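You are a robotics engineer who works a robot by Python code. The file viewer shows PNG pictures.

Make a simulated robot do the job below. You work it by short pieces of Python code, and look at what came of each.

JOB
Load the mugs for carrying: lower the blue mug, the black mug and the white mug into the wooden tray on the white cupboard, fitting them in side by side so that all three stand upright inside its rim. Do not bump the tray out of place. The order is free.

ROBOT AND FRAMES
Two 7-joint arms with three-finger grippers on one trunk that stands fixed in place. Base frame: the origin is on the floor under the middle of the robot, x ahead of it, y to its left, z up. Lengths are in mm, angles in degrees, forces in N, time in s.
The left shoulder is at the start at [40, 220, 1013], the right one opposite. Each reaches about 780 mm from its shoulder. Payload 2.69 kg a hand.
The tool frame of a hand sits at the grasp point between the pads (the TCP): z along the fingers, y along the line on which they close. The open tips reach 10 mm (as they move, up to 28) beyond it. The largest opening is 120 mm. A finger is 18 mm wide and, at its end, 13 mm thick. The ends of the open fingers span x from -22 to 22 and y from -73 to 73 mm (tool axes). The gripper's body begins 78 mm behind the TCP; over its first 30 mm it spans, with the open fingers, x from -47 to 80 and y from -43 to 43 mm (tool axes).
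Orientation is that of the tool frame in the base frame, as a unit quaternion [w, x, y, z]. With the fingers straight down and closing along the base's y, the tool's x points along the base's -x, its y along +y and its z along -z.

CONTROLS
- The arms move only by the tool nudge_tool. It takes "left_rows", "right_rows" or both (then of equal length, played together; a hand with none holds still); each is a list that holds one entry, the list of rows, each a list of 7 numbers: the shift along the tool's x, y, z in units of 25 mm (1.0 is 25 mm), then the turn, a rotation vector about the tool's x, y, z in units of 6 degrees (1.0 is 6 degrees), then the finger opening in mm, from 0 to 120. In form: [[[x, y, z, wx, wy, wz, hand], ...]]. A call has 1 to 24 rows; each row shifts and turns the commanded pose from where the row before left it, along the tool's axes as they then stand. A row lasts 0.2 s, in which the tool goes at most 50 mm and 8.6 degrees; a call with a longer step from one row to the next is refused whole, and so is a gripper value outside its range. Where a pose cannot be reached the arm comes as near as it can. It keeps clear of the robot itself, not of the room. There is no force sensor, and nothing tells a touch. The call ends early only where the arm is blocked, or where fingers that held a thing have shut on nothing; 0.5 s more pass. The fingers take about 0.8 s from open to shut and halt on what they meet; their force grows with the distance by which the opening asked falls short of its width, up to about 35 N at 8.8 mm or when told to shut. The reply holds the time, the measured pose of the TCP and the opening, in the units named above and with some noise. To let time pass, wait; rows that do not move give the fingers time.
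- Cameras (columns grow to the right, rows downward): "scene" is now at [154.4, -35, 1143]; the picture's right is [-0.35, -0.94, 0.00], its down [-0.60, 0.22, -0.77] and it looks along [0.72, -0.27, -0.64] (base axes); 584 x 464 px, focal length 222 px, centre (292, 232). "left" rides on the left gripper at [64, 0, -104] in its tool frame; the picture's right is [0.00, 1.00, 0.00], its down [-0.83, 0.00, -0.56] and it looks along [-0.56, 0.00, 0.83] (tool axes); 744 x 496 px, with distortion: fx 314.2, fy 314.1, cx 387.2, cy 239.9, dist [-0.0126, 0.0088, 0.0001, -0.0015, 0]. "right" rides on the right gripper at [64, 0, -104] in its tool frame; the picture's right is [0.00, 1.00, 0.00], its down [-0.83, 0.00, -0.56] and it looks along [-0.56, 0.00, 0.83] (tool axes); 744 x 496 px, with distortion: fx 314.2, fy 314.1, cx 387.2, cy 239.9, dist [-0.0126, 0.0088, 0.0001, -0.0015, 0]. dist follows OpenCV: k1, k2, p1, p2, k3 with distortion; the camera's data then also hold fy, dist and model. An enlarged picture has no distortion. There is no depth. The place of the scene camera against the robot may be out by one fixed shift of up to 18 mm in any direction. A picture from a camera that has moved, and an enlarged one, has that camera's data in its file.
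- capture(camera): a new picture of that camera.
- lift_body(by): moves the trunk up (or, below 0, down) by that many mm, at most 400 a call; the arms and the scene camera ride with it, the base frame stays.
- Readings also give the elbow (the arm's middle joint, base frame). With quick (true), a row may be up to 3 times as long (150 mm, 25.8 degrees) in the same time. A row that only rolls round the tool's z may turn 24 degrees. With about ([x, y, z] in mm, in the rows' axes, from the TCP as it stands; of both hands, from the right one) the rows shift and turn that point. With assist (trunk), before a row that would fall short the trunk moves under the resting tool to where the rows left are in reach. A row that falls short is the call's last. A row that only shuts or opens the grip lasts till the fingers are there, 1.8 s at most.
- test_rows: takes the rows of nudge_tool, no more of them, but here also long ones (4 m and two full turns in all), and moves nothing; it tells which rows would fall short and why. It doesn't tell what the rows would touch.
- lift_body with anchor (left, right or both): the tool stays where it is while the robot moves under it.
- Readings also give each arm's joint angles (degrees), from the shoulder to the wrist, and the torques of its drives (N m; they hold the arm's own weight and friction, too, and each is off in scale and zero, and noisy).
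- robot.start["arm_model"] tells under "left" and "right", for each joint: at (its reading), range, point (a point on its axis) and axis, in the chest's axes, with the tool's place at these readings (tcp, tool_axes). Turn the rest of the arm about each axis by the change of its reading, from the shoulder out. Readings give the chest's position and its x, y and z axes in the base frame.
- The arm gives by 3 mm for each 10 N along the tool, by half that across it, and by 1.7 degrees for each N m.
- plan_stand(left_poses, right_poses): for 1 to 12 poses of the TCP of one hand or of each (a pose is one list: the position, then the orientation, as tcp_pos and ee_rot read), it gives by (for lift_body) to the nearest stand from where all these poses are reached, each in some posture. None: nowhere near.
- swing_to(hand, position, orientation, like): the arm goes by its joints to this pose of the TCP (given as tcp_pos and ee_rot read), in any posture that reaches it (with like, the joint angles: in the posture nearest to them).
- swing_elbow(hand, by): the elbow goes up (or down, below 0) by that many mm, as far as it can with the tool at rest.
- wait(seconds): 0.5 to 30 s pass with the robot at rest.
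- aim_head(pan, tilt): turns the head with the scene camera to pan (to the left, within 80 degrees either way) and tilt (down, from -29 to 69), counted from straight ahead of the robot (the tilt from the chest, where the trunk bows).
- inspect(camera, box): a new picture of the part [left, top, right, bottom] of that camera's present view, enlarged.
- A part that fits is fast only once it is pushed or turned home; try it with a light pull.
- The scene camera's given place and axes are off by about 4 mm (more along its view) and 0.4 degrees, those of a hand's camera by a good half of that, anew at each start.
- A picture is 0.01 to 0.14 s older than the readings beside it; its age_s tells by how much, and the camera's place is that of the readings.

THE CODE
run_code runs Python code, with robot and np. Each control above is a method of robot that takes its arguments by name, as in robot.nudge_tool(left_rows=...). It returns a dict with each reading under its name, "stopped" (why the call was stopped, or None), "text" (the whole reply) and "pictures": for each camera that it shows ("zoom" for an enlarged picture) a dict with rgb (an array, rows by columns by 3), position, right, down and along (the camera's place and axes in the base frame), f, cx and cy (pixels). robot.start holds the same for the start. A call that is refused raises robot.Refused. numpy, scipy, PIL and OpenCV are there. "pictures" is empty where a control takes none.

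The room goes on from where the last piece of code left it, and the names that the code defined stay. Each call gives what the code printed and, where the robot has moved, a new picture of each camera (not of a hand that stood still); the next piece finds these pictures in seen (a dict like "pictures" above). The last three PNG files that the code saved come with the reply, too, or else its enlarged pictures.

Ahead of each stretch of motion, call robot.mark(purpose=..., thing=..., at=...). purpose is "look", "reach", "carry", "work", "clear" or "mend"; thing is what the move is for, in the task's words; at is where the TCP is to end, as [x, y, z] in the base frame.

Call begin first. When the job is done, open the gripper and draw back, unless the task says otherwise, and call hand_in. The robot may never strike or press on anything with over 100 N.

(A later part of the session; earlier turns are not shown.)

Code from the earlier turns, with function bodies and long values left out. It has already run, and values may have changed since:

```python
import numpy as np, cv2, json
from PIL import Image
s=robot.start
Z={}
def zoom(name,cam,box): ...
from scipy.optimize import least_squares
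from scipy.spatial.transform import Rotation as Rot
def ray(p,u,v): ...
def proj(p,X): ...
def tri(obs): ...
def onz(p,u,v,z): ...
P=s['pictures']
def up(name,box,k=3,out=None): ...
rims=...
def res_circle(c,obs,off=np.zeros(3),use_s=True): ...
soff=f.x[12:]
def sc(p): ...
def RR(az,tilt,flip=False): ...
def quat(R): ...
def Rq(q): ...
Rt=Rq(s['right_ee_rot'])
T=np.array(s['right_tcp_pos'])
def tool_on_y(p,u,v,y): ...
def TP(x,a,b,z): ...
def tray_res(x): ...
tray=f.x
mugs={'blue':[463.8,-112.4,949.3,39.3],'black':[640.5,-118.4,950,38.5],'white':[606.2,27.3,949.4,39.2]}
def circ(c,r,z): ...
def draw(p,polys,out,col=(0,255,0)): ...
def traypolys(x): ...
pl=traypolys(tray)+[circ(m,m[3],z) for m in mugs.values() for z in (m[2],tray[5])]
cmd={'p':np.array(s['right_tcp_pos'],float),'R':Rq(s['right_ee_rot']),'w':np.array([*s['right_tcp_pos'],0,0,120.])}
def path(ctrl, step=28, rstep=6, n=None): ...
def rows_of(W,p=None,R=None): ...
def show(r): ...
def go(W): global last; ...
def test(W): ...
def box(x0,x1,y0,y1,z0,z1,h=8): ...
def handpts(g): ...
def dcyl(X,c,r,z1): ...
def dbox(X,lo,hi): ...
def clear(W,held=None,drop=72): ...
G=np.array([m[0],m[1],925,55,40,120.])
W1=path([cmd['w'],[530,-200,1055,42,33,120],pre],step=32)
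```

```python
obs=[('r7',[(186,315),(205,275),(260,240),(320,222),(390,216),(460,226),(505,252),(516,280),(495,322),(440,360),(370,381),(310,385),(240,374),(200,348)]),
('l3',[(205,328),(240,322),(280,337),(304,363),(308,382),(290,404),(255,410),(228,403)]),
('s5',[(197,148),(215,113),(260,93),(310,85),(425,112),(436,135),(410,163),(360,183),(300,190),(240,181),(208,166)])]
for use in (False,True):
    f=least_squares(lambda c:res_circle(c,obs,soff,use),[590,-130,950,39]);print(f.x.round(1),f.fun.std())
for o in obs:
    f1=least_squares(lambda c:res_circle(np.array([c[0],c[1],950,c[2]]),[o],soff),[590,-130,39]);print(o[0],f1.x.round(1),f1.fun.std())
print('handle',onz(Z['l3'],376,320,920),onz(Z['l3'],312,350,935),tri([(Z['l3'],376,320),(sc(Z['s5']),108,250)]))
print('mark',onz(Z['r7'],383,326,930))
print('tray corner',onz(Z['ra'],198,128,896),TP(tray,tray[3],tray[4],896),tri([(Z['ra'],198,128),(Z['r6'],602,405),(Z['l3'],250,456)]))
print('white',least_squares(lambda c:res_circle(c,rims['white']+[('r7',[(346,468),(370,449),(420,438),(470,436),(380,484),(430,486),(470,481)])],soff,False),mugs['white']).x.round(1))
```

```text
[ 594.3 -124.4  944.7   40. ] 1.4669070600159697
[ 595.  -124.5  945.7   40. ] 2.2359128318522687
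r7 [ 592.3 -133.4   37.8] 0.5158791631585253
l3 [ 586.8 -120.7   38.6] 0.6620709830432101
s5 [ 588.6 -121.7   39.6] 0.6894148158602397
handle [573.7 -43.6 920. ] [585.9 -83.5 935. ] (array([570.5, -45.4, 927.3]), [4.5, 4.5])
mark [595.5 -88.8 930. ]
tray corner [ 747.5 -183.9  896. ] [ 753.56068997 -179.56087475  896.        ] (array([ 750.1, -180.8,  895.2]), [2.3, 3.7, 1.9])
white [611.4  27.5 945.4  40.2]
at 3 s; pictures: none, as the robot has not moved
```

```python
mugs['black']=[594.3,-124.6,945.5,40]
fb=least_squares(lambda c:res_circle(np.array([c[0],c[1],946,c[2]]),rims['blue'],soff,False),[464,-112,40]).x;print(fb)
mugs['blue']=[fb[0],fb[1],947,40]
mugs['white']=[610.5,27.4,946,40]
def grasp(m,az,tilt,g,z=921,back=4):
    return np.array([m[0]-back*np.cos(np.radians(az)),m[1]-back*np.sin(np.radians(az)),z,az,tilt,g],float)
for az in (45,50,55):
  for t in (35,40):
    for g in (104,112,120):
        print(az,t,g,end=' ');clear([grasp(mugs['black'],az,t,g)])
G=grasp(mugs['black'],50,36,106)
test([G,G+[0,0,72,0,0,0],[671,-308,993,15,36,120],[671,-308,929,15,36,120]])
```

```text
[ 466.51207338 -111.91693167   39.16580858]
45 35 104 {'blue': 0, 'black': 12, 'white': 61, 'bottle': 102, 'tray': 14}
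45 35 112 {'blue': 0, 'black': 16, 'white': 61, 'bottle': 98, 'tray': 12}
45 35 120 {'blue': 0, 'black': 20, 'white': 62, 'bottle': 93, 'tray': 12}
45 40 104 {'blue': 0, 'black': 12, 'white': 61, 'bottle': 103, 'tray': 15}
45 40 112 {'blue': 0, 'black': 16, 'white': 62, 'bottle': 99, 'tray': 13}
45 40 120 {'blue': 0, 'black': 20, 'white': 62, 'bottle': 94, 'tray': 12}
50 35 104 {'blue': 0, 'black': 12, 'white': 66, 'bottle': 104, 'tray': 17}
50 35 112 {'blue': 0, 'black': 16, 'white': 67, 'bottle': 100, 'tray': 15}
50 35 120 {'blue': 0, 'black': 20, 'white': 68, 'bottle': 96, 'tray': 14}
50 40 104 {'blue': 0, 'black': 12, 'white': 66, 'bottle': 106, 'tray': 18}
50 40 112 {'blue': 0, 'black': 16, 'white': 67, 'bottle': 102, 'tray': 16}
50 40 120 {'blue': 0, 'black': 20, 'white': 68, 'bottle': 98, 'tray': 15}
55 35 104 {'blue': 0, 'black': 12, 'white': 72, 'bottle': 107, 'tray': 21}
55 35 112 {'blue': 0, 'black': 16, 'white': 73, 'bottle': 103, 'tray': 19}
55 35 120 {'blue': 0, 'black': 20, 'white': 74, 'bottle': 100, 'tray': 17}
55 40 104 {'blue': 0, 'black': 12, 'white': 72, 'bottle': 109, 'tray': 22}
55 40 112 {'blue': 0, 'black': 16, 'white': 73, 'bottle': 106, 'tray': 20}
55 40 120 {'blue': 0, 'black': 20, 'white': 75, 'bottle': 102, 'tray': 18}
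every row is in reach
at 3 s; pictures: scene
```

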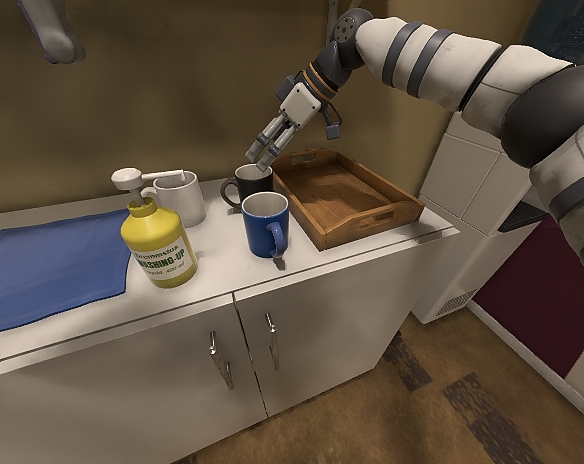

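```python
def tool_on_x(p,u,v,x):
    o,d=ray(p,u,v);o=Rt.T@(o-T);d=Rt.T@d;return (o+d*(x-o[0])/d[0]).round(1)
for uv in [(103,277),(68,290),(135,268),(90,305),(110,264),(200,200),(165,235),(100,330),(135,425),(125,292),(183,398),(146,268),(237,195)]: print(uv,tool_on_x(P['right'],*uv,10))
for uv in [(672,236),(712,245),(640,228),(700,300),(690,400),(575,168)]:
    o,d=ray(P['left'],*uv);Rl=Rq(s['left_ee_rot']);o=Rl.T@(o-np.array(s['left_tcp_pos']));d=Rl.T@d;print(uv,(o+d*(23-o[0])/d[0]).round(1))
zoom('l4','left',[500,150,744,420])
zoom('l5','left',[150,270,270,360])
```

```text
(103, 277) [ 10.  -75.  -43.1]
(68, 290) [ 10.  -79.8 -48. ]
(135, 268) [ 10.  -69.2 -39.4]
(90, 305) [ 10.  -70.5 -53. ]
(110, 264) [ 10.  -77.1 -37.7]
(200, 200) [ 10.  -71.7   0.8]
(165, 235) [ 10.  -70.7 -23.2]
(100, 330) [ 10.  -62.8 -60.2]
(135, 425) [ 10.  -42.5 -79.5]
(125, 292) [ 10.  -65.5 -48.6]
(183, 398) [ 10.  -37.2 -75. ]
(146, 268) [ 10.  -66.3 -39.4]
(237, 195) [ 10.  -59.6   5.1]
(672, 236) [ 23.   68.4 -39.3]
(712, 245) [ 23.   74.9 -43.2]
(640, 228) [ 23.   63.  -35.5]
(700, 300) [ 23.   56.8 -61.4]
(690, 400) [ 23.   39.3 -80.5]
(575, 168) [23.  67.5  6.9]
l4 {'position': array([ 268.9,   78.8, 1252.9]), 'right': array([ 0.0033,  1.    , -0.0002]), 'down': array([ 0.8297, -0.0027,  0.5583]), 'along': array([ 0.5583, -0.002 , -0.8297]), 'f': 578.2, 'cx': 30.3, 'cy': 166.6, 'age_s': 0.128, 'rgb': (500, 744, 3)}
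l5 {'position': array([ 268.9,   78.8, 1252.9]), 'right': array([ 0.0033,  1.    , -0.0002]), 'down': array([ 0.8297, -0.0027,  0.5583]), 'along': array([ 0.5583, -0.002 , -0.8297]), 'f': 1740.0, 'cx': 1353.7, 'cy': -166.7, 'age_s': 0.128, 'rgb': (500, 744, 3)}
at 3 s; pictures: l4.png, l5.png
```

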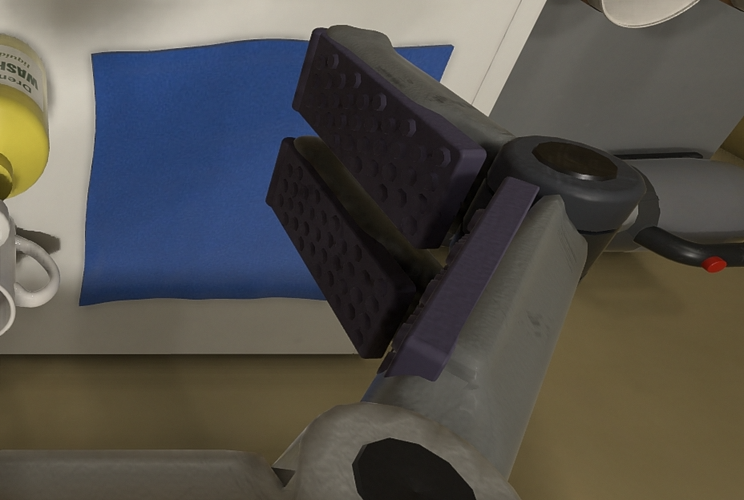

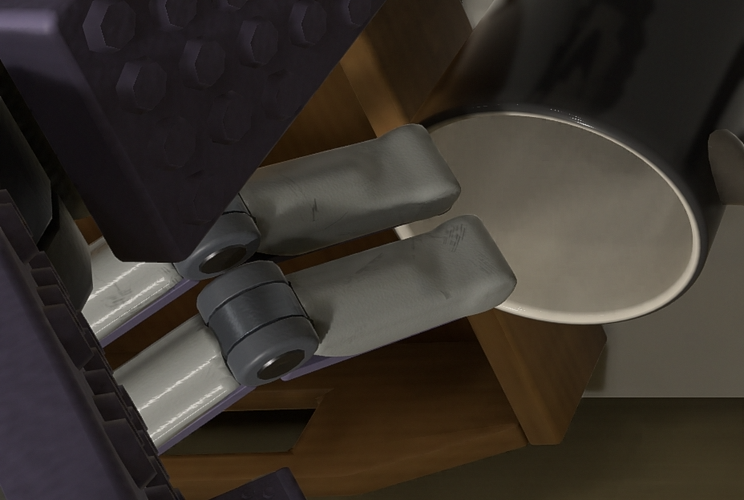

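```python
def handpts(g):
    g=max(g,77);e=10+(120-g)*.3;h=g/2
    return np.vstack([box(-47,40,-43,43,-108,-78),box(40,82,-25,25,-135,-88),box(-55,50,-50,50,-260,-108),box(-22,22,h,h+13,e-50,e,4),box(-9,9,-h-13,-h,e-50,e,4),box(-23,23,h,h+19,e-58,e-44,4),box(-11,11,-h-19,-h,e-58,e-44,4)])
for az in (60,65,70,75):
    print(az,end=' ');clear([grasp(mugs['black'],az,40,106)])
G=grasp(mugs['black'],70,40,106,back=2)
W2=path([cmd['w'],G+[-3,-10,58,0,0,0],G+[0,0,35,0,0,0],G],step=16,rstep=5)
print(W2.round(0));clear(W2);test(W2)
test([W2[4],G,G+[0,0,72,0,0,0],[670,-308,993,25,40,120],[670,-308,929,25,40,120]])
```

```text
60 {'blue': 5, 'black': 13, 'white': 78, 'bottle': 112, 'tray': 25}
65 {'blue': 9, 'black': 13, 'white': 83, 'bottle': 113, 'tray': 29}
70 {'blue': 12, 'black': 13, 'white': 87, 'bottle': 114, 'tray': 32}
75 {'blue': 15, 'black': 13, 'white': 92, 'bottle': 117, 'tray': 36}
[[ 609. -159.  982.   56.   40.  119.]
 [ 605. -154.  981.   59.   40.  116.]
 [ 599. -146.  979.   64.   40.  112.]
 [ 594. -137.  974.   68.   40.  108.]
 [ 593. -130.  963.   70.   40.  106.]
 [ 593. -128.  949.   70.   40.  106.]
 [ 594. -127.  935.   70.   40.  106.]
 [ 594. -127.  926.   70.   40.  106.]
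 [ 594. -126.  921.   70.   40.  106.]]
{'blue': 12, 'black': 13, 'white': 85, 'bottle': 113, 'tray': 34}
every row is in reach
every row is in reach
at 3 s; pictures: scene
```

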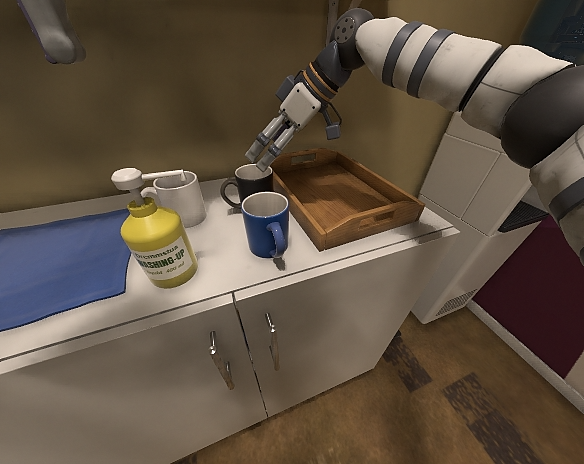

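```python
robot.mark(purpose='reach',thing='black mug',at=[float(v) for v in G[:3]])
W2[:,5]=106
r=go(W2)
zoom('s6','scene',[200,120,350,250]);zoom('l6','left',[170,230,340,370])
```

```text
t 5.5 stopped None tcp [592.4, -127.7, 928.2] err [-1.2 -1.2  7.2] roterr [0.7 1.5 0.2] gap 108.0
  q [121.7, 32.4, 87.5, 57.8, -54.2, -70.1, -47.6] tau [7.65, -0.04, 0.69, 0.67, -1.65, -0.32, -0.43] elbow [297.5, -353.3, 1059.3] chest [20.0, 0.6, 1020.3]
s6 {'position': array([ 154.3,  -35.3, 1142.6]), 'right': array([-0.35  , -0.9368, -0.0003]), 'down': array([-0.5966,  0.2231, -0.7709]), 'along': array([ 0.7222, -0.2696, -0.6369]), 'f': 793.4, 'cx': 352.7, 'cy': 399.8, 'age_s': 0.101, 'rgb': (464, 584, 3)}
l6 {'position': array([ 270.5,   79.5, 1252.8]), 'right': array([ 0.0044,  1.    , -0.0001]), 'down': array([ 0.8304, -0.0036,  0.5571]), 'along': array([ 0.5571, -0.0026, -0.8304]), 'f': 1119.6, 'cx': 843.5, 'cy': 35.3, 'age_s': 0.102, 'rgb': (500, 744, 3)}
at 6 s; pictures: scene, right, s6.png, l6.png
```

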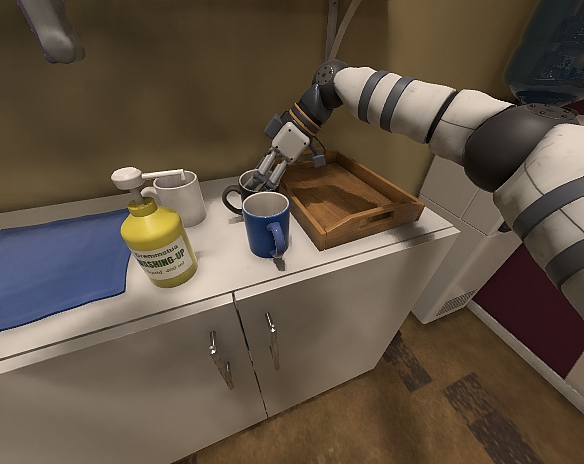

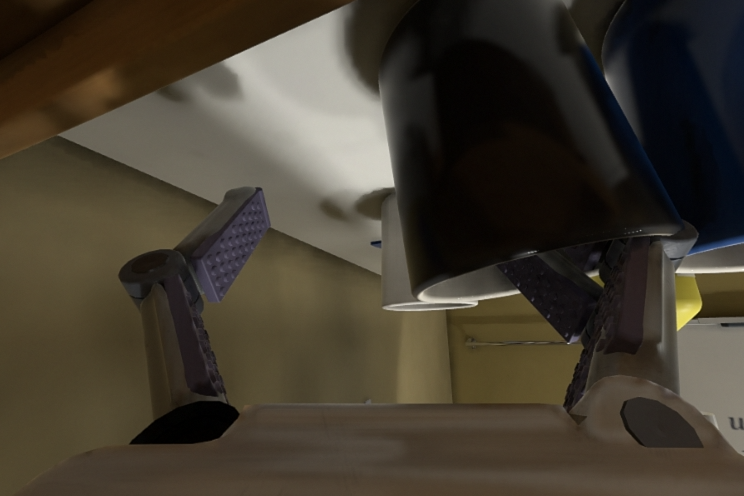

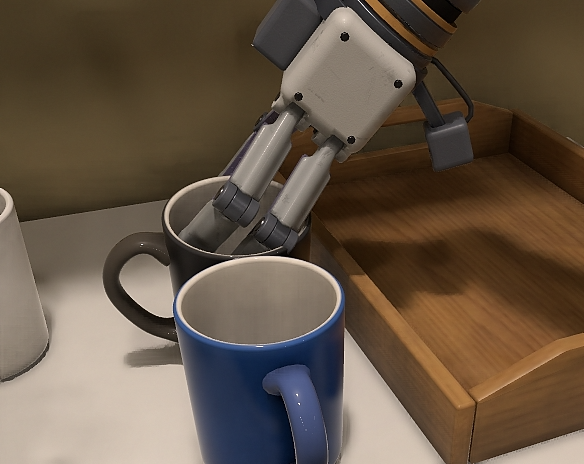

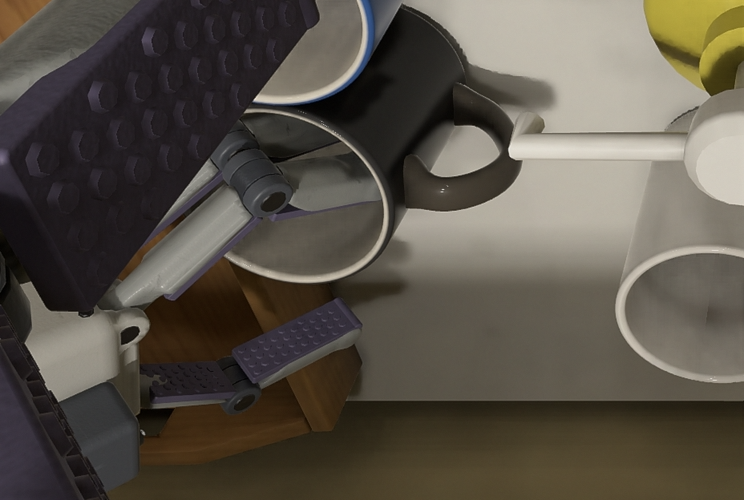

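```python
obs=[('l6',[(250,103),(300,111),(345,137),(380,175),(394,215),(380,255),(345,279),(305,285),(260,276),(225,257)]),
('s6',[(162,217),(175,193),(200,180),(222,176),(170,240),(195,253),(220,257)])]
Z['rb']=seen['right']
obs.append(('rb',[(416,294),(430,280),(480,262),(540,247),(600,236),(660,230),(680,233),(440,302)]))
f=least_squares(lambda c:res_circle(c,obs[:2],soff,True),[560,-130,946,40]);print(f.x.round(1),f.fun.std())
for o in obs[:2]+[('l3',[(205,328),(240,322),(280,337),(304,363),(308,382),(290,404),(255,410),(228,403)]),rims['black'][1]]:
    f1=least_squares(lambda c:res_circle(np.array([c[0],c[1],945,c[2]]),[o],soff),[590,-130,39]);print(o[0],f1.x.round(1),f1.fun.std())
c=robot.capture(camera='scene');print(c['text'])
zoom('s7','scene',[210,160,300,235]);zoom('l7','left',[205,235,315,325])
```

```text
[ 537.3 -123.8  955.7   43.6] 2.3084723591249134
l6 [ 547.8 -130.2   43.5] 1.2441250128566774
s6 [ 556.  -136.6   53.2] 1.082799536541849
l3 [ 592.1 -124.    39.2] 0.6729998536777507
l1 [ 644.4 -120.8   38.5] 0.49846682162675837
taken
s7 {'position': array([ 154.3,  -35.3, 1142.6]), 'right': array([-0.35  , -0.9368, -0.0003]), 'down': array([-0.5966,  0.2231, -0.7709]), 'along': array([ 0.7222, -0.2696, -0.6369]), 'f': 1375.3, 'cx': 520.9, 'cy': 445.4, 'age_s': 0.101, 'rgb': (464, 584, 3)}
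l7 {'position': array([ 270.5,   79.5, 1252.8]), 'right': array([ 0.0044,  1.    , -0.0001]), 'down': array([ 0.8304, -0.0036,  0.5571]), 'along': array([ 0.5571, -0.0026, -0.8304]), 'f': 1743.3, 'cx': 1078.1, 'cy': 27.2, 'age_s': 0.102, 'rgb': (500, 744, 3)}
at 6 s; pictures: s7.png, l7.png
```

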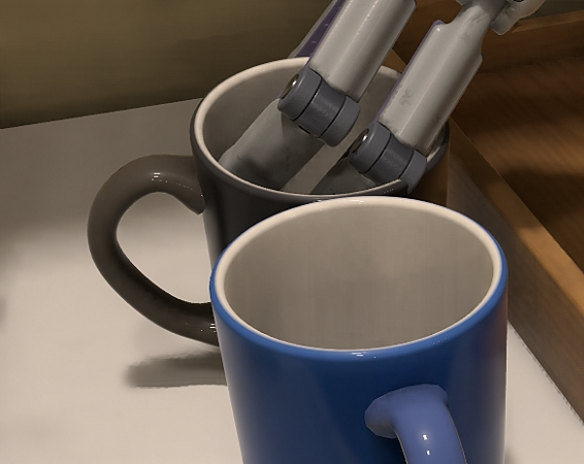

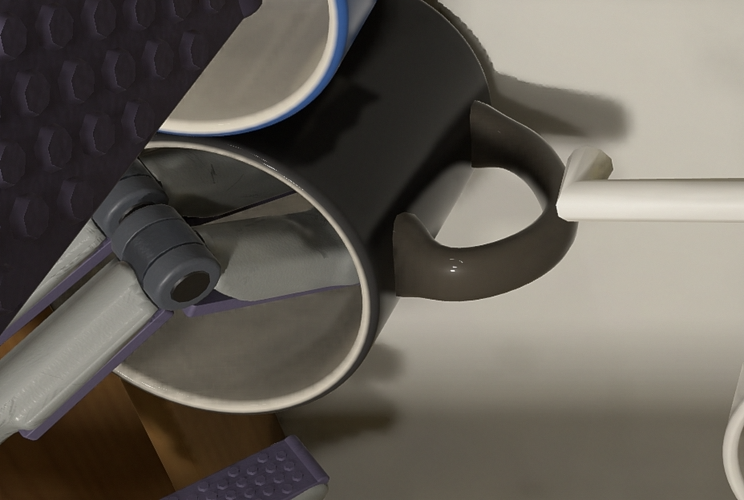

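```python
def res_tc(c,obs,r=40):
    n=np.array([c[3],c[4],1.]);n/=np.linalg.norm(n);out=[]
    for nm,pts in obs:
        for u,v in pts:
            o,d=ray(Z[nm],u,v)
            if nm[0]=='s':o=o+soff
            X=o+d*((c[:3]-o)@n)/(d@n);out.append(np.linalg.norm(X-c[:3])-r)
    return np.array(out)
now=[('l7',[(160,138),(220,140),(280,161),(335,205),(368,255),(378,305),(365,355),(330,395),(270,413),(200,409),(140,391)]),
('s7',[(189,130),(203,96),(240,70),(290,57),(200,165),(235,190),(280,202),(450,130),(432,168)])]
mid=[('r7',[(186,315),(205,275),(260,240),(320,222),(390,216),(460,226),(505,252),(516,280),(495,322),(440,360),(370,381),(310,385),(240,374),(200,348)]),
('l3',[(205,328),(240,322),(280,337),(304,363),(308,382),(290,404),(255,410),(228,403)]),
('s5',[(197,148),(215,113),(260,93),(310,85),(425,112),(436,135),(410,163),(360,183),(300,190),(240,181),(208,166)])]
for nm,o,x0 in (('now',now,[545,-125,950,0,0]),('mid',mid,[594,-124,946,0,0]),('start',rims['black'],[644,-120,946,0,0]),('blue',rims['blue'],[465,-112,946,0,0]),('white',rims['white'],[610,27,946,0,0])):
    f=least_squares(lambda c:res_tc(c,o,39.5),x0);print(nm,f.x[:3].round(1),np.degrees(np.arctan(f.x[3:])).round(1),f.fun.std().round(2))
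```

```text
now [ 541.9 -122.4  951.7] [-7.5 -0.4] 0.63
mid [ 595.1 -124.3  945.4] [-1.1 -1. ] 2.1
start [ 641.2 -118.5  949.8] [ 0.7 -0.9] 1.61
blue [ 464.2 -112.2  948.8] [ 0.4 -0.5] 0.91
white [606.4  27.3 949.3] [-0.1  0.1] 1.25
at 6 s; pictures: none, as the robot has not moved
```

```python
E=np.array([597,-142,992,70,40,106.])
robot.mark(purpose='mend',thing='black mug',at=E[:3].tolist())
W=path([cmd['w'],[599,-135,948,70,40,106],E],step=10)
print(W.round(0))
r=go(W)
zoom('s8','scene',[210,160,300,235]);zoom('l8','left',[205,235,315,325]);zoom('r8','right',[380,0,744,260])
```

```text
[[ 594. -127.  924.   70.   40.  106.]
 [ 595. -129.  930.   70.   40.  106.]
 [ 596. -131.  938.   70.   40.  106.]
 [ 597. -133.  947.   70.   40.  106.]
 [ 597. -135.  956.   70.   40.  106.]
 [ 598. -137.  965.   70.   40.  106.]
 [ 598. -139.  974.   70.   40.  106.]
 [ 597. -141.  983.   70.   40.  106.]
 [ 597. -142.  989.   70.   40.  106.]
 [ 597. -142.  992.   70.   40.  106.]]
t 7.9 stopped None tcp [597.0, -142.3, 992.5] err [ 0.  -0.3  0.5] roterr [-0.  -0.2 -0. ] gap 105.8
  q [128.5, 29.6, 87.3, 49.5, -52.2, -77.3, -49.2] tau [17.05, -0.71, 5.53, -0.23, 0.55, 0.57, 0.13] elbow [296.0, -340.0, 1089.1] chest [21.4, 0.3, 1019.2]
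s8 {'position': array([ 154.3,  -35.1, 1142.9]), 'right': array([-0.35  , -0.9368, -0.0001]), 'down': array([-0.5967,  0.223 , -0.7709]), 'along': array([ 0.7221, -0.2697, -0.637 ]), 'f': 1375.3, 'cx': 520.9, 'cy': 445.4, 'age_s': 0.115, 'rgb': (464, 584, 3)}
l8 {'position': array([ 269.2,   79.6, 1253.2]), 'right': array([ 0.0047,  1.    , -0.0015]), 'down': array([ 0.8298, -0.0031,  0.5579]), 'along': array([ 0.5579, -0.0037, -0.8298]), 'f': 1743.3, 'cx': 1078.1, 'cy': 27.2, 'age_s': 0.115, 'rgb': (500, 744, 3)}
r8 {'position': array([ 558.3, -251.4, 1030.4]), 'right': array([-0.9406,  0.3394, -0.0059]), 'down': array([0.089 , 0.2634, 0.9606]), 'along': array([ 0.3276,  0.903 , -0.278 ]), 'f': 600.6, 'cx': 35.5, 'cy': 461.5, 'age_s': 0.12, 'rgb': (500, 744, 3)}
at 8 s; pictures: scene, right, s8.png, l8.png, r8.png
```

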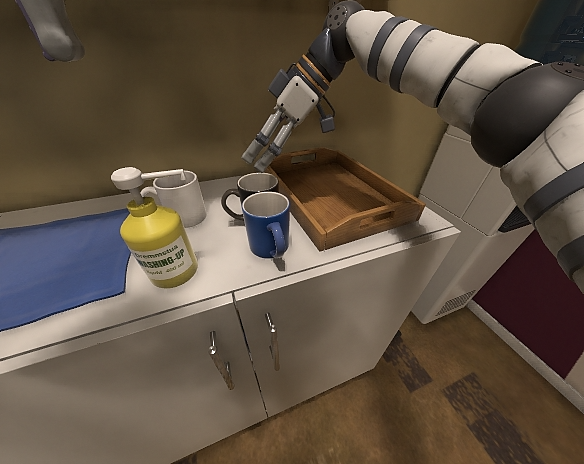

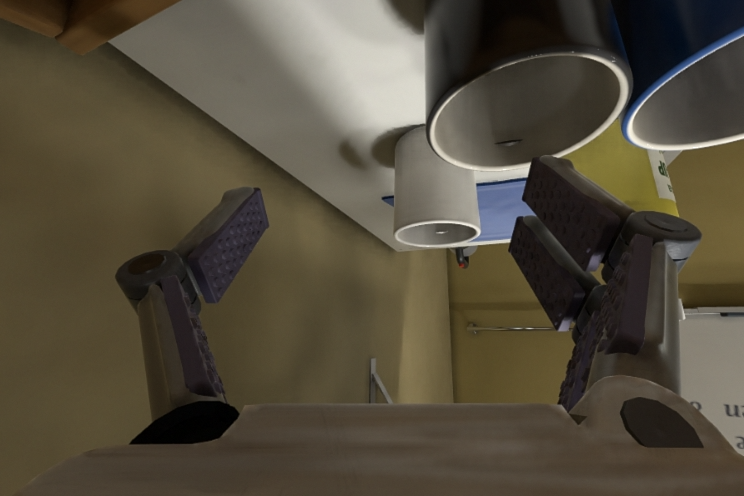

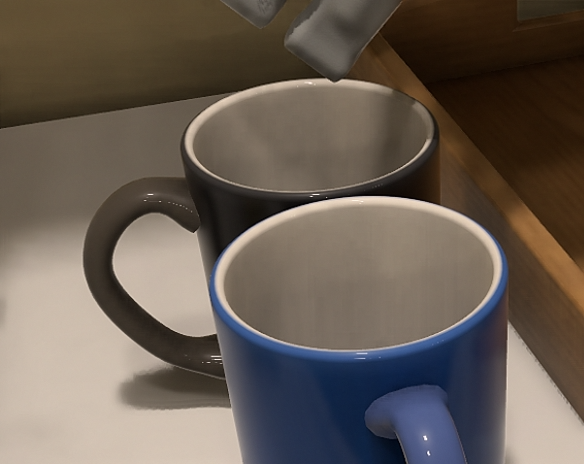

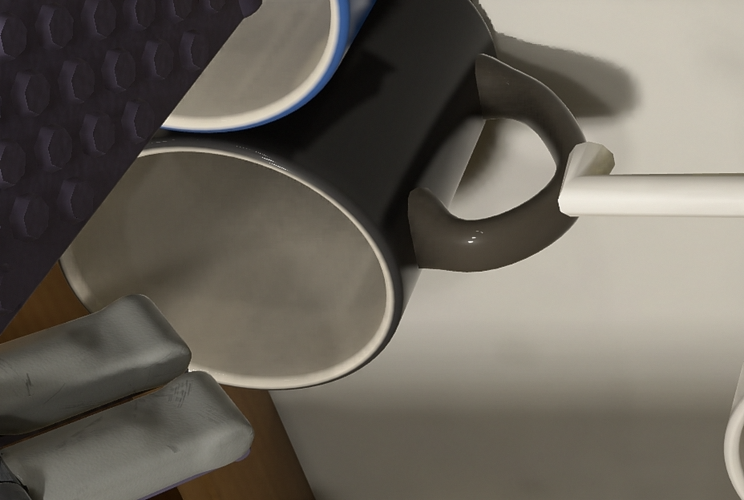

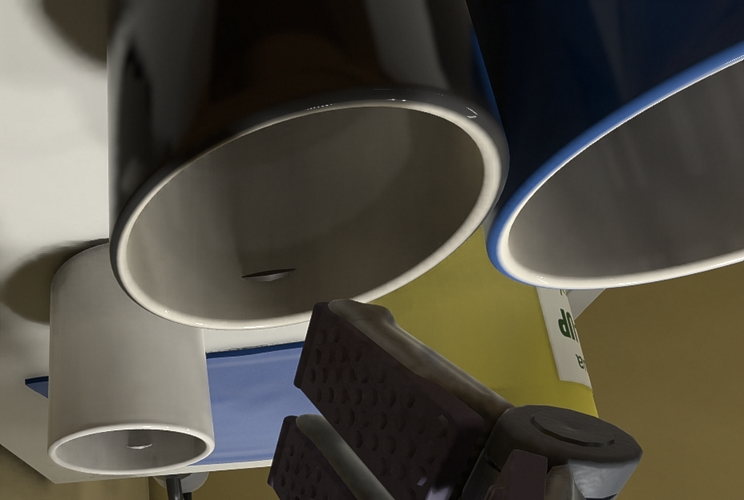

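```python
now=[('r8',[(110,255),(130,195),(200,140),(290,100),(380,88),(460,98),(500,130),(508,170),(490,218),(440,265),(380,298),(290,322),(220,329),(150,315),(118,285)]),
('l8',[(150,146),(220,143),(290,161),(350,200),(392,250),(404,295),(388,345),(345,378),(290,390),(220,384),(62,262),(85,305)]),
('s8',[(181,150),(200,112),(250,86),(310,77),(370,82),(420,103),(439,133),(420,167),(370,190),(290,200),(230,192),(195,174)])]
f=least_squares(lambda c:res_tc(c,now,39.5),[545,-122,948,0,0]);print(f.x[:3].round(1),np.degrees(np.arctan(f.x[3:])).round(1),f.fun.std().round(2))
bl=rims['blue']+[('r8',[(487,245),(505,200),(570,148),(650,98),(735,52),(505,278),(560,290),(640,286),(730,268)])]
f=least_squares(lambda c:res_tc(c,bl,39.5),[465,-112,948,0,0]);print(f.x[:3].round(1),np.degrees(np.arctan(f.x[3:])).round(1),f.fun.std().round(2))
r=robot.wait(seconds=1.0);print(r['time'])
def zq(name,cam,box,save=True):
    p=robot.inspect(camera=cam,box=box)['pictures']['zoom'];Z[name]=p
    if save: Image.fromarray(p['rgb']).save(name+'.png')
    return p
zq('s9','scene',[210,160,300,235]);zq('l9','left',[205,235,315,325]);zq('r9','right',[380,0,744,260])
```

```text
[ 545.8 -121.7  945.7] [-1.1 -0.2] 1.98
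[ 466.6 -113.3  946. ] [0.1 0.4] 1.92
8.9
at 9 s; pictures: scene, s9.png, l9.png, r9.png
```

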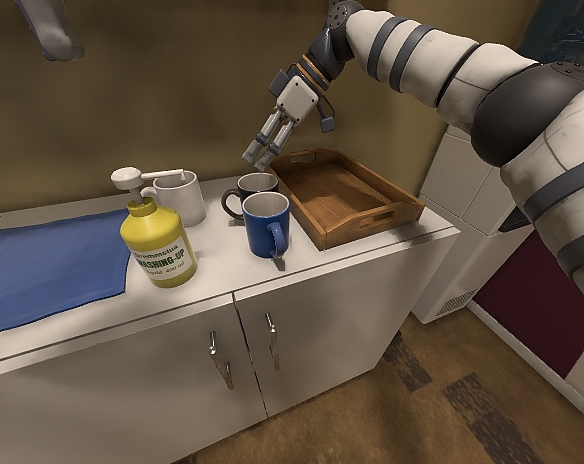

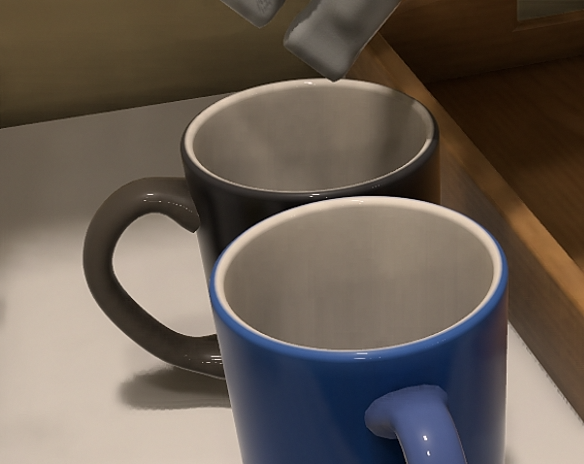

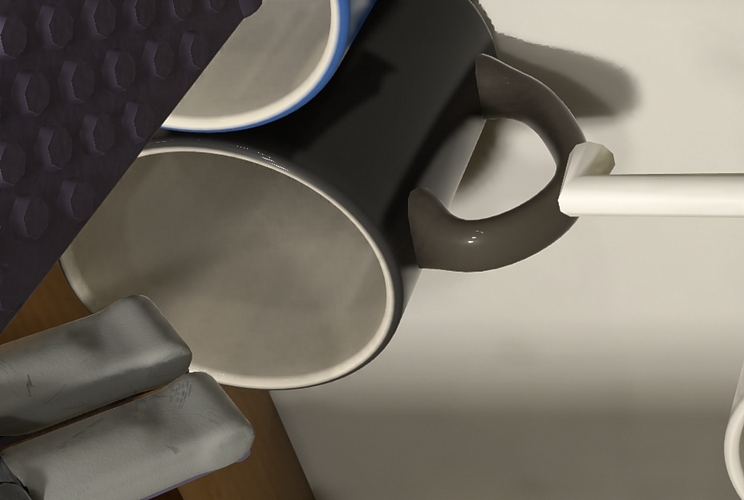

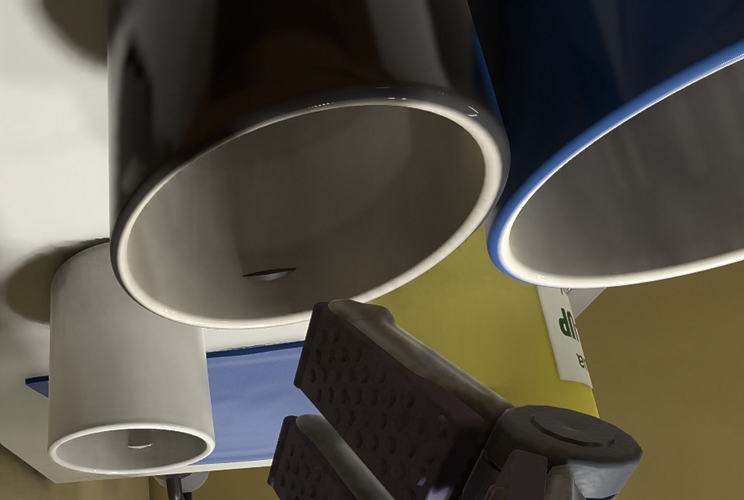

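```python
def shift(a,b,box):
    g=lambda p:cv2.GaussianBlur(cv2.cvtColor(p['rgb'][box[1]:box[3],box[0]:box[2]],cv2.COLOR_RGB2GRAY).astype(np.float32),(0,0),1)
    M=np.eye(2,3,dtype=np.float32);cv2.findTransformECC(g(a),g(b),M,cv2.MOTION_TRANSLATION);return M[:,2].round(2)
print('black',shift(Z['r8'],Z['r9'],(112,100,300,260)),'blue',shift(Z['r8'],Z['r9'],(515,100,700,285)),'white',shift(Z['r8'],Z['r9'],(40,400,220,480)))
print('handle dirs',[ (onz(Z['l9'],x,y,z)) for x,y,z in ((415,228,930),(480,88,872))], least_squares(lambda c:res_circle(np.array([c[0],c[1],946,c[2]]),[now[1]]),[545,-122,39]).x)
mugs['black']=[545.8,-121.7,946,40];mugs['blue']=[466.6,-113.3,946,40]
hd={'black':97,'blue':182,'white':94}
def handle_pts(c,a,ztop):
    prof=np.array([(40,-10),(48,-9),(56,-8),(64,-11),(71,-17),(76,-27),(77,-38),(73,-52),(65,-64),(55,-74),(42,-80)])
    e=np.array([np.cos(np.radians(a)),np.sin(np.radians(a)),0]);n=np.array([-e[1],e[0],0])
    return np.array([np.array([c[0],c[1],ztop+h])+r*e+w*n for r,h in prof for w in(-8,0,8)])
from scipy.spatial import cKDTree
def dtray(X):
    Y=(X-[tray[0],tray[1],0])@Rot.from_euler('z',tray[2],degrees=True).as_matrix();Y[:,:2]=abs(Y[:,:2])
    return min(dbox(Y,(0,113,850),(170,125,895)),dbox(Y,(157,0,850),(170,125,920)))
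HP={g:handpts(g) for g in (78,98,106)}
def hand(w,gs): return np.vstack([HP[g] for g in gs])@RR(w[3],w[4]).T+w[:3]
def reach(w,up=68): return np.linalg.norm(w[:3]+[0,0,up]-220.5*RR(w[3],w[4])[:,2]-[40,-220,1013])
def evalplan(slots,gaz,paz,tl):
    st={k:(mugs[k],hd[k],946) for k in mugs};out={}
    for k,sl,ga,pa,t in zip(('blue','black','white'),slots,gaz,paz,tl):
        o={}
        g=grasp(mugs[k],ga,t,106,back=3);X=hand(g,(78,106));Tt=cKDTree(X)
        o['g own handle']=Tt.query(handle_pts(*st[k]))[0].min()
        o['g others']=min(dcyl(X,v[0],40,v[2]) for j,v in st.items() if j!=k)
        o['g bottle']=min(dcyl(X,(460,53),43,975),dbox(X,(452,-10,1008),(465,53,1030)))
        st[k]=(sl,hd[k]+pa-ga,954)
        p=grasp(sl,pa,t,98,z=929,back=3);X=hand(p,(78,98));H=handle_pts(*st[k]);B=np.vstack([circ(sl,40,z) for z in(870,890,915,930)])
        oth=[v for j,v in st.items() if j!=k];OH=np.vstack([handle_pts(*v) for v in oth])
        for nm,Y in(('hand',X),('handle',H),('body',B)):
            o['p '+nm]=min(min(dcyl(Y,v[0],40,v[2]) for v in oth),cKDTree(Y).query(OH)[0].min());o[nm+'-tray']=dtray(Y)
        o['reach']=max(reach(g),reach(p,60));o['hd']=st[k][1]
        print(k,{a:int(round(b)) for a,b in o.items()})
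def row(c,al,p): e=np.array([np.cos(np.radians(al)),np.sin(np.radians(al))]);return [np.array(c)+e*p,np.array(c),np.array(c)-e*p]
print('axis row');evalplan(row((588,-312),3,95),(-15,50,50),(30,3,10),(42,30,38))
print('-12');evalplan(row((588,-312),-12,96),(-6,55,55),(22,-8,0),(40,30,38))
print('-25');evalplan(row((587,-314),-25,96),(-6,55,55),(12,-18,-8),(40,30,38))
```

```text
black [ 0.47 -1.17] blue [ 0.7  -1.11] white [ 0.34 -0.5 ]
handle dirs [array([544.6, -82.7, 930. ]), array([544.7, -83.6, 872. ])] [ 544.30140738 -120.39640796   39.13236934]
axis row
blue {'g own handle': 20, 'g others': 17, 'g bottle': 44, 'p hand': 121, 'hand-tray': 22, 'p handle': 194, 'handle-tray': 57, 'p body': 151, 'body-tray': 24, 'reach': 555, 'hd': 227}
black {'g own handle': 8, 'g others': 88, 'g bottle': 82, 'p hand': 18, 'hand-tray': 52, 'p handle': 21, 'handle-tray': 55, 'p body': 15, 'body-tray': 73, 'reach': 476, 'hd': 50}
white {'g own handle': 10, 'g others': 172, 'g bottle': 23, 'p hand': 41, 'hand-tray': 21, 'p handle': 26, 'handle-tray': 52, 'p body': 15, 'body-tray': 20, 'reach': 523, 'hd': 54}
-12
blue {'g own handle': 26, 'g others': 24, 'g bottle': 49, 'p hand': 138, 'hand-tray': 31, 'p handle': 204, 'handle-tray': 48, 'p body': 170, 'body-tray': 26, 'reach': 554, 'hd': 210}
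black {'g own handle': 11, 'g others': 92, 'g bottle': 83, 'p hand': 14, 'hand-tray': 51, 'p handle': 21, 'handle-tray': 69, 'p body': 16, 'body-tray': 73, 'reach': 473, 'hd': 34}
white {'g own handle': 13, 'g others': 166, 'g bottle': 25, 'p hand': 38, 'hand-tray': 28, 'p handle': 27, 'handle-tray': 40, 'p body': 16, 'body-tray': 22, 'reach': 530, 'hd': 39}
-25
blue {'g own handle': 26, 'g others': 24, 'g bottle': 49, 'p hand': 149, 'hand-tray': 16, 'p handle': 215, 'handle-tray': 37, 'p body': 186, 'body-tray': 26, 'reach': 539, 'hd': 200}
black {'g own handle': 11, 'g others': 92, 'g bottle': 83, 'p hand': 14, 'hand-tray': 53, 'p handle': 24, 'handle-tray': 82, 'p body': 16, 'body-tray': 71, 'reach': 474, 'hd': 24}
white {'g own handle': 13, 'g others': 168, 'g bottle': 25, 'p hand': 35, 'hand-tray': 11, 'p handle': 32, 'handle-tray': 30, 'p body': 16, 'body-tray': 29, 'reach': 530, 'hd': 31}
at 9 s; pictures: none, as the robot has not moved
```

```python
slots=row((587,-304),2.7,94);print(slots)
hd['black']=91
evalplan(slots,(-12,48,50),(30,5,10),(42,30,38))
G=grasp(mugs['blue'],-12,42,106,back=3)
pre=G+[-14,1,58,0,0,0]
W=path([cmd['w'],[500,-140,1008,15,42,106],pre+[-3,-3,22,0,0,0],pre],step=25,rstep=7.5)
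print(W.round(0));clear(W);clear(path([pre,G]))
PL=grasp(slots[0],30,42,70,z=929,back=3)
test(list(W[::2])+[pre,G,G+[-10,-3,72,0,0,0],[470,-290,995,10,42,106],PL+[-20,0,50,0,0,0],PL])
```

```text
[array([ 680.89564825, -299.57199363]), array([ 587, -304]), array([ 493.10435175, -308.42800637])]
blue {'g own handle': 22, 'g others': 19, 'g bottle': 46, 'p hand': 114, 'hand-tray': 24, 'p handle': 184, 'handle-tray': 67, 'p body': 143, 'body-tray': 26, 'reach': 552, 'hd': 224}
black {'g own handle': 11, 'g others': 87, 'g bottle': 81, 'p hand': 13, 'hand-tray': 45, 'p handle': 19, 'handle-tray': 48, 'p body': 14, 'body-tray': 65, 'reach': 475, 'hd': 48}
white {'g own handle': 10, 'g others': 165, 'g bottle': 23, 'p hand': 40, 'hand-tray': 22, 'p handle': 25, 'handle-tray': 44, 'p body': 14, 'body-tray': 21, 'reach': 523, 'hd': 54}
[[ 593. -142.  993.   68.   40.  106.]
 [ 585. -142.  994.   63.   40.  106.]
 [ 572. -141.  996.   56.   41.  106.]
 [ 560. -141.  998.   49.   41.  106.]
 [ 547. -140. 1000.   42.   41.  106.]
 [ 534. -139. 1001.   35.   41.  106.]
 [ 522. -138. 1003.   28.   41.  106.]
 [ 509. -136. 1004.   21.   42.  106.]
 [ 496. -134. 1005.   14.   42.  106.]
 [ 483. -131. 1005.    7.   42.  106.]
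 [ 470. -125. 1004.   -0.   42.  106.]
 [ 456. -118.  998.   -7.   42.  106.]
 [ 450. -113.  987.  -12.   42.  106.]
 [ 450. -112.  979.  -12.   42.  106.]]
{'blue': 18, 'black': 22, 'white': 109, 'bottle': 28, 'tray': 48}
{'blue': 12, 'black': 32, 'white': 95, 'bottle': 28, 'tray': 17}
every row is in reach
at 9 s; pictures: scene
```

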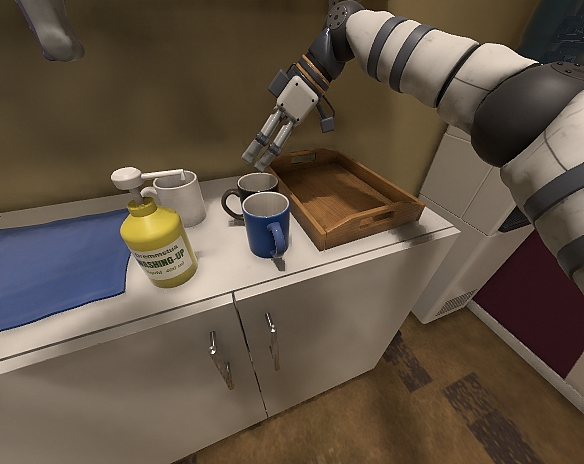

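```python
robot.mark(purpose='reach',thing='blue mug',at=G[:3].tolist())
r=go(W)
def polys(): return traypolys(tray)[:1]+[circ(m,m[3],m[2]) for m in mugs.values()]
def ov(name,cam,box=None,keys=None):
    p=zq(name,cam,box,False) if box else robot.capture(camera=cam)['pictures'][cam]
    Z[name]=p;q=sc(p) if cam=='scene' else p
    L=[circ(m,m[3],m[2]) for k,m in mugs.items() if (keys is None or k in keys)]
    L=[X for X in L if ((X-q['position'])@q['along']).min()>15]
    draw(q,L,name+'.png');return p
ov('s10','scene',[130,130,330,290]);ov('l10','left',[180,140,420,370]);ov('r10','right')
```

```text
t 12.2 stopped None tcp [450.3, -113.7, 979.6] err [ 0.6 -2.   0.6] roterr [ 0.3 -0.2 -0. ] gap 105.8
  q [154.3, 29.7, 71.7, 120.9, -97.8, -82.2, 101.2] tau [10.59, 1.14, 5.55, -3.34, -1.08, -0.05, 0.09] elbow [240.5, -340.5, 1185.7] chest [21.5, 0.4, 1019.0]
at 12 s; pictures: scene, right, s10.png, l10.png, r10.png
```

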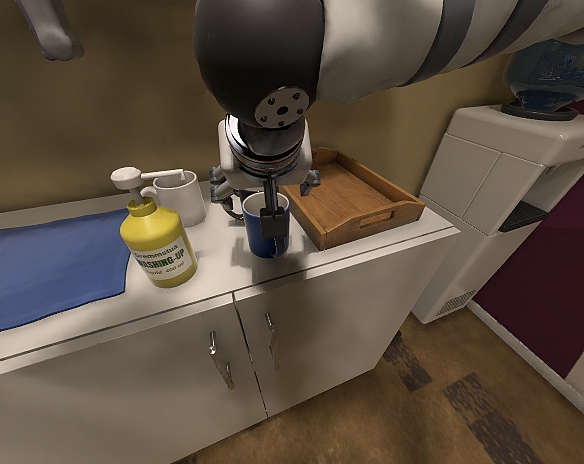

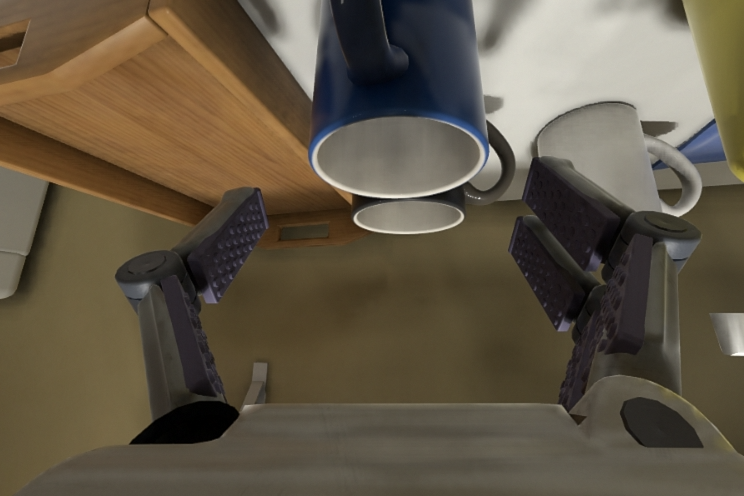

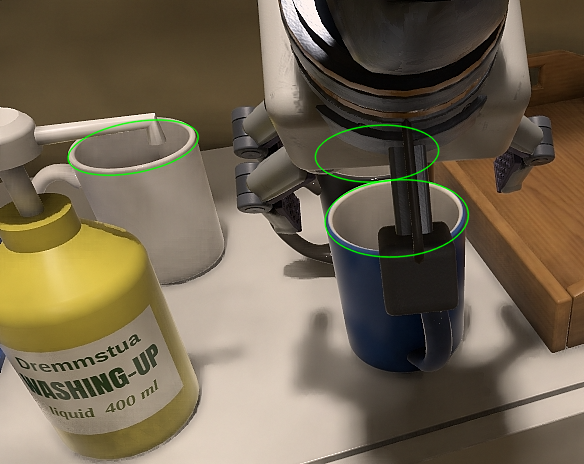

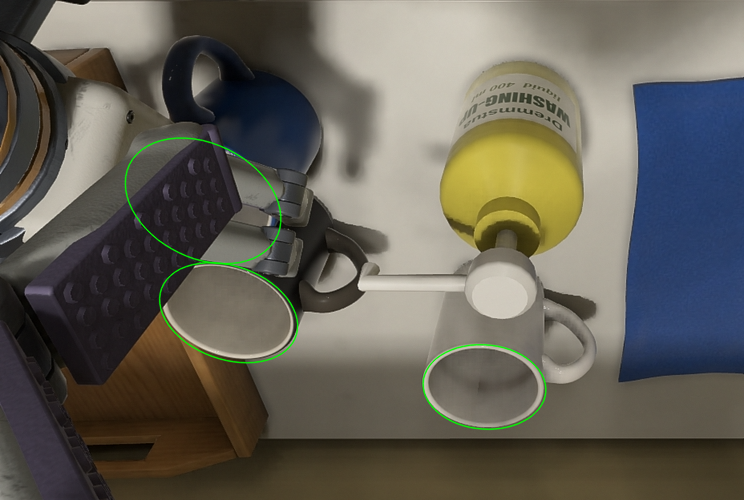

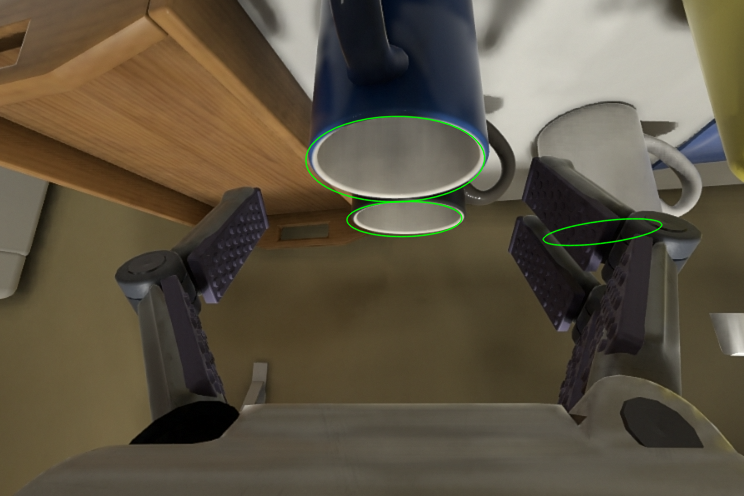

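```python
G[1]+=1
robot.mark(purpose='reach',thing='blue mug',at=G[:3].tolist())
r=go(path([cmd['w'],G],step=18))
ov('s10','scene',[200,140,330,270]);ov('l10','left',[170,140,330,320])
```

```text
t 13.7 stopped None tcp [463.7, -113.0, 920.0] err [ 0.  -1.3 -1. ] roterr [ 0.1 -0.1 -0.1] gap 105.8
  q [147.2, 28.0, 66.7, 122.4, -107.4, -79.0, 107.3] tau [12.04, 1.07, 5.2, -1.96, -1.18, -0.19, 0.12] elbow [265.2, -333.6, 1164.9] chest [21.4, 0.4, 1019.3]
at 14 s; pictures: scene, right, s10.png, l10.png
```

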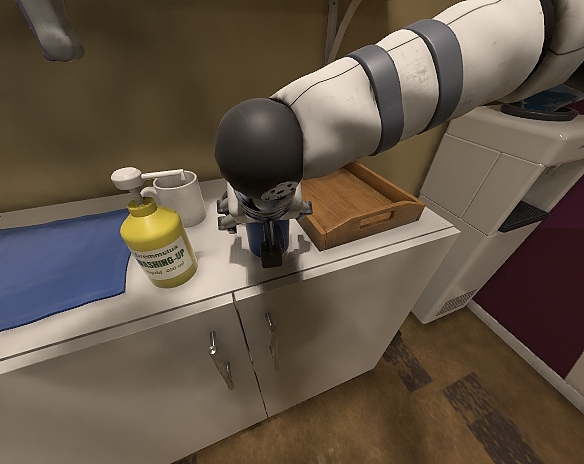

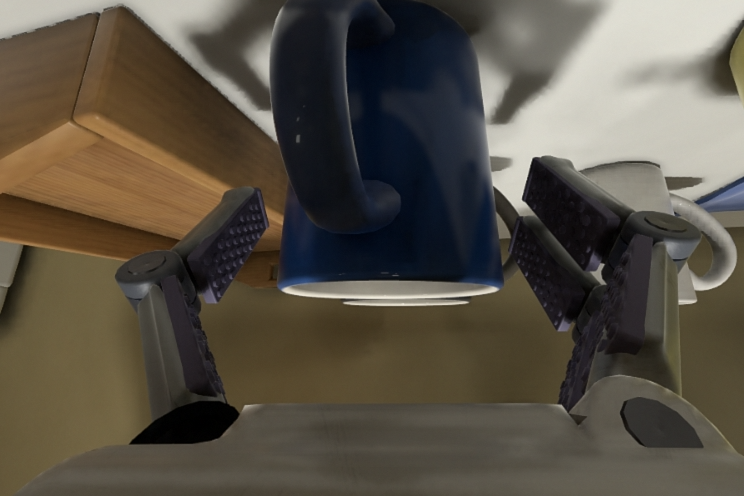

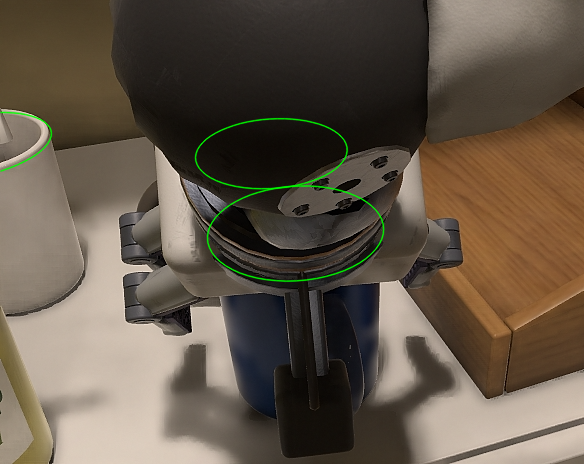

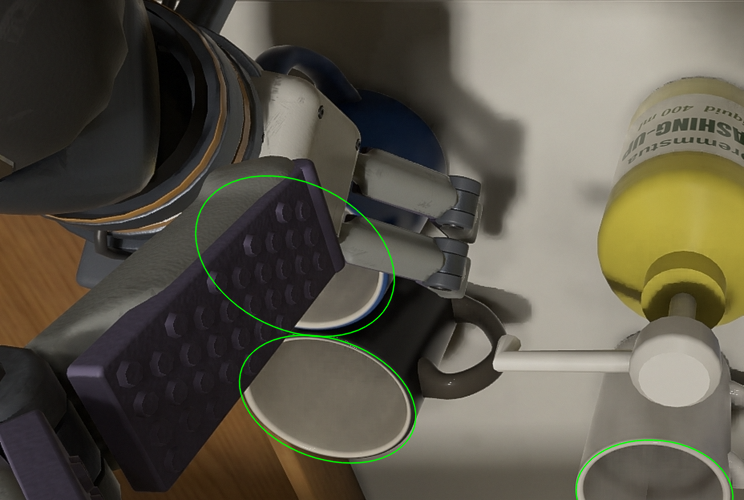

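```python
def grip(g):
    w=cmd['w'].copy();w[5]=g
    global last
    r=robot.nudge_tool(right_rows=[[[0,0,0,0,0,0,g]]]);cmd['w']=w;last=r;show(r);return r
Z['b_open']=seen['right']
r=grip(62)
```

```text
t 14.7 stopped None tcp [463.4, -113.4, 920.4] err [-0.3 -1.7 -0.6] roterr [ 0.1 -0.1 -0.1] gap 77.8
  q [147.4, 28.2, 66.7, 122.6, -107.4, -79.0, 107.2] tau [11.62, 0.93, 4.74, -2.37, -0.86, -0.49, 0.16] elbow [263.4, -334.3, 1160.6] chest [21.4, 0.5, 1019.4]
at 15 s; pictures: scene, right
```

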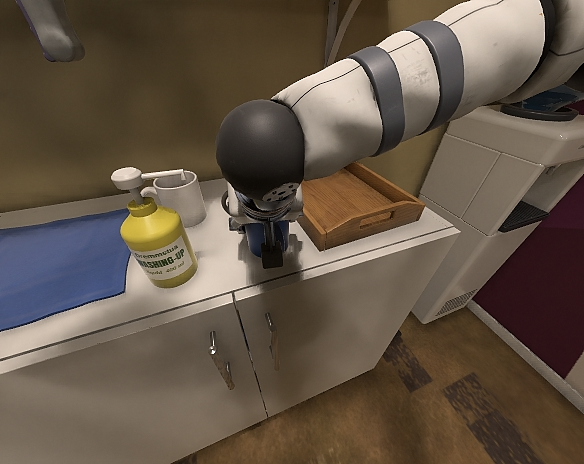

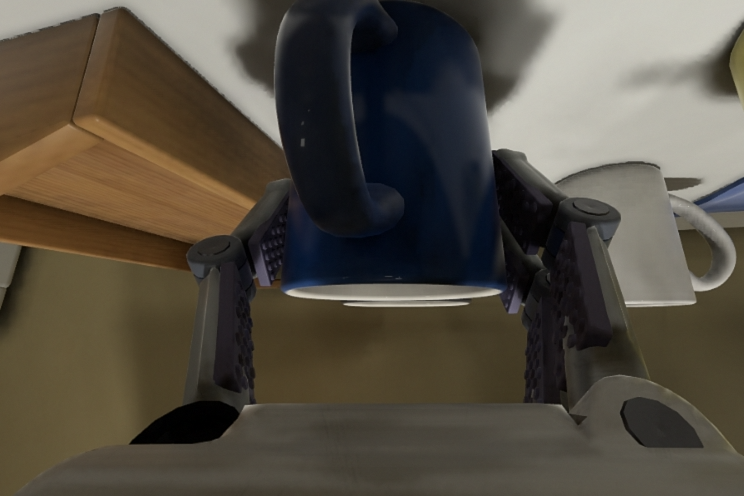

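```python
Z['b_grip']=seen['right']
PL=grasp(slots[0],30,42,62,z=928.5,back=3)
robot.mark(purpose='carry',thing='blue mug',at=PL[:3].tolist())
w0=cmd['w'].copy()
W=path([w0,w0+[-16,2,30,0,0,0],w0+[-18,-14,84,4,0,0]],step=20)
clear(W,held='blue')
r=go(W)
ov('s10','scene',[200,140,330,270],['black']);ov('l10','left',[170,140,330,320],['black','white'])
```

```text
{'black': 5, 'white': 104, 'bottle': 49, 'tray': 30}
t 16.6 stopped None tcp [447.0, -127.2, 1006.3] err [ 1.3 -1.5  1.3] roterr [ 0.2 -0.2  0.1] gap 77.8
  q [153.4, 35.8, 77.3, 121.5, -96.6, -84.4, 92.5] tau [12.42, 0.63, 6.17, -3.42, -1.7, 0.07, 0.07] elbow [230.2, -367.6, 1178.8] chest [21.4, 0.4, 1019.7]
at 17 s; pictures: scene, right, s10.png, l10.png
```

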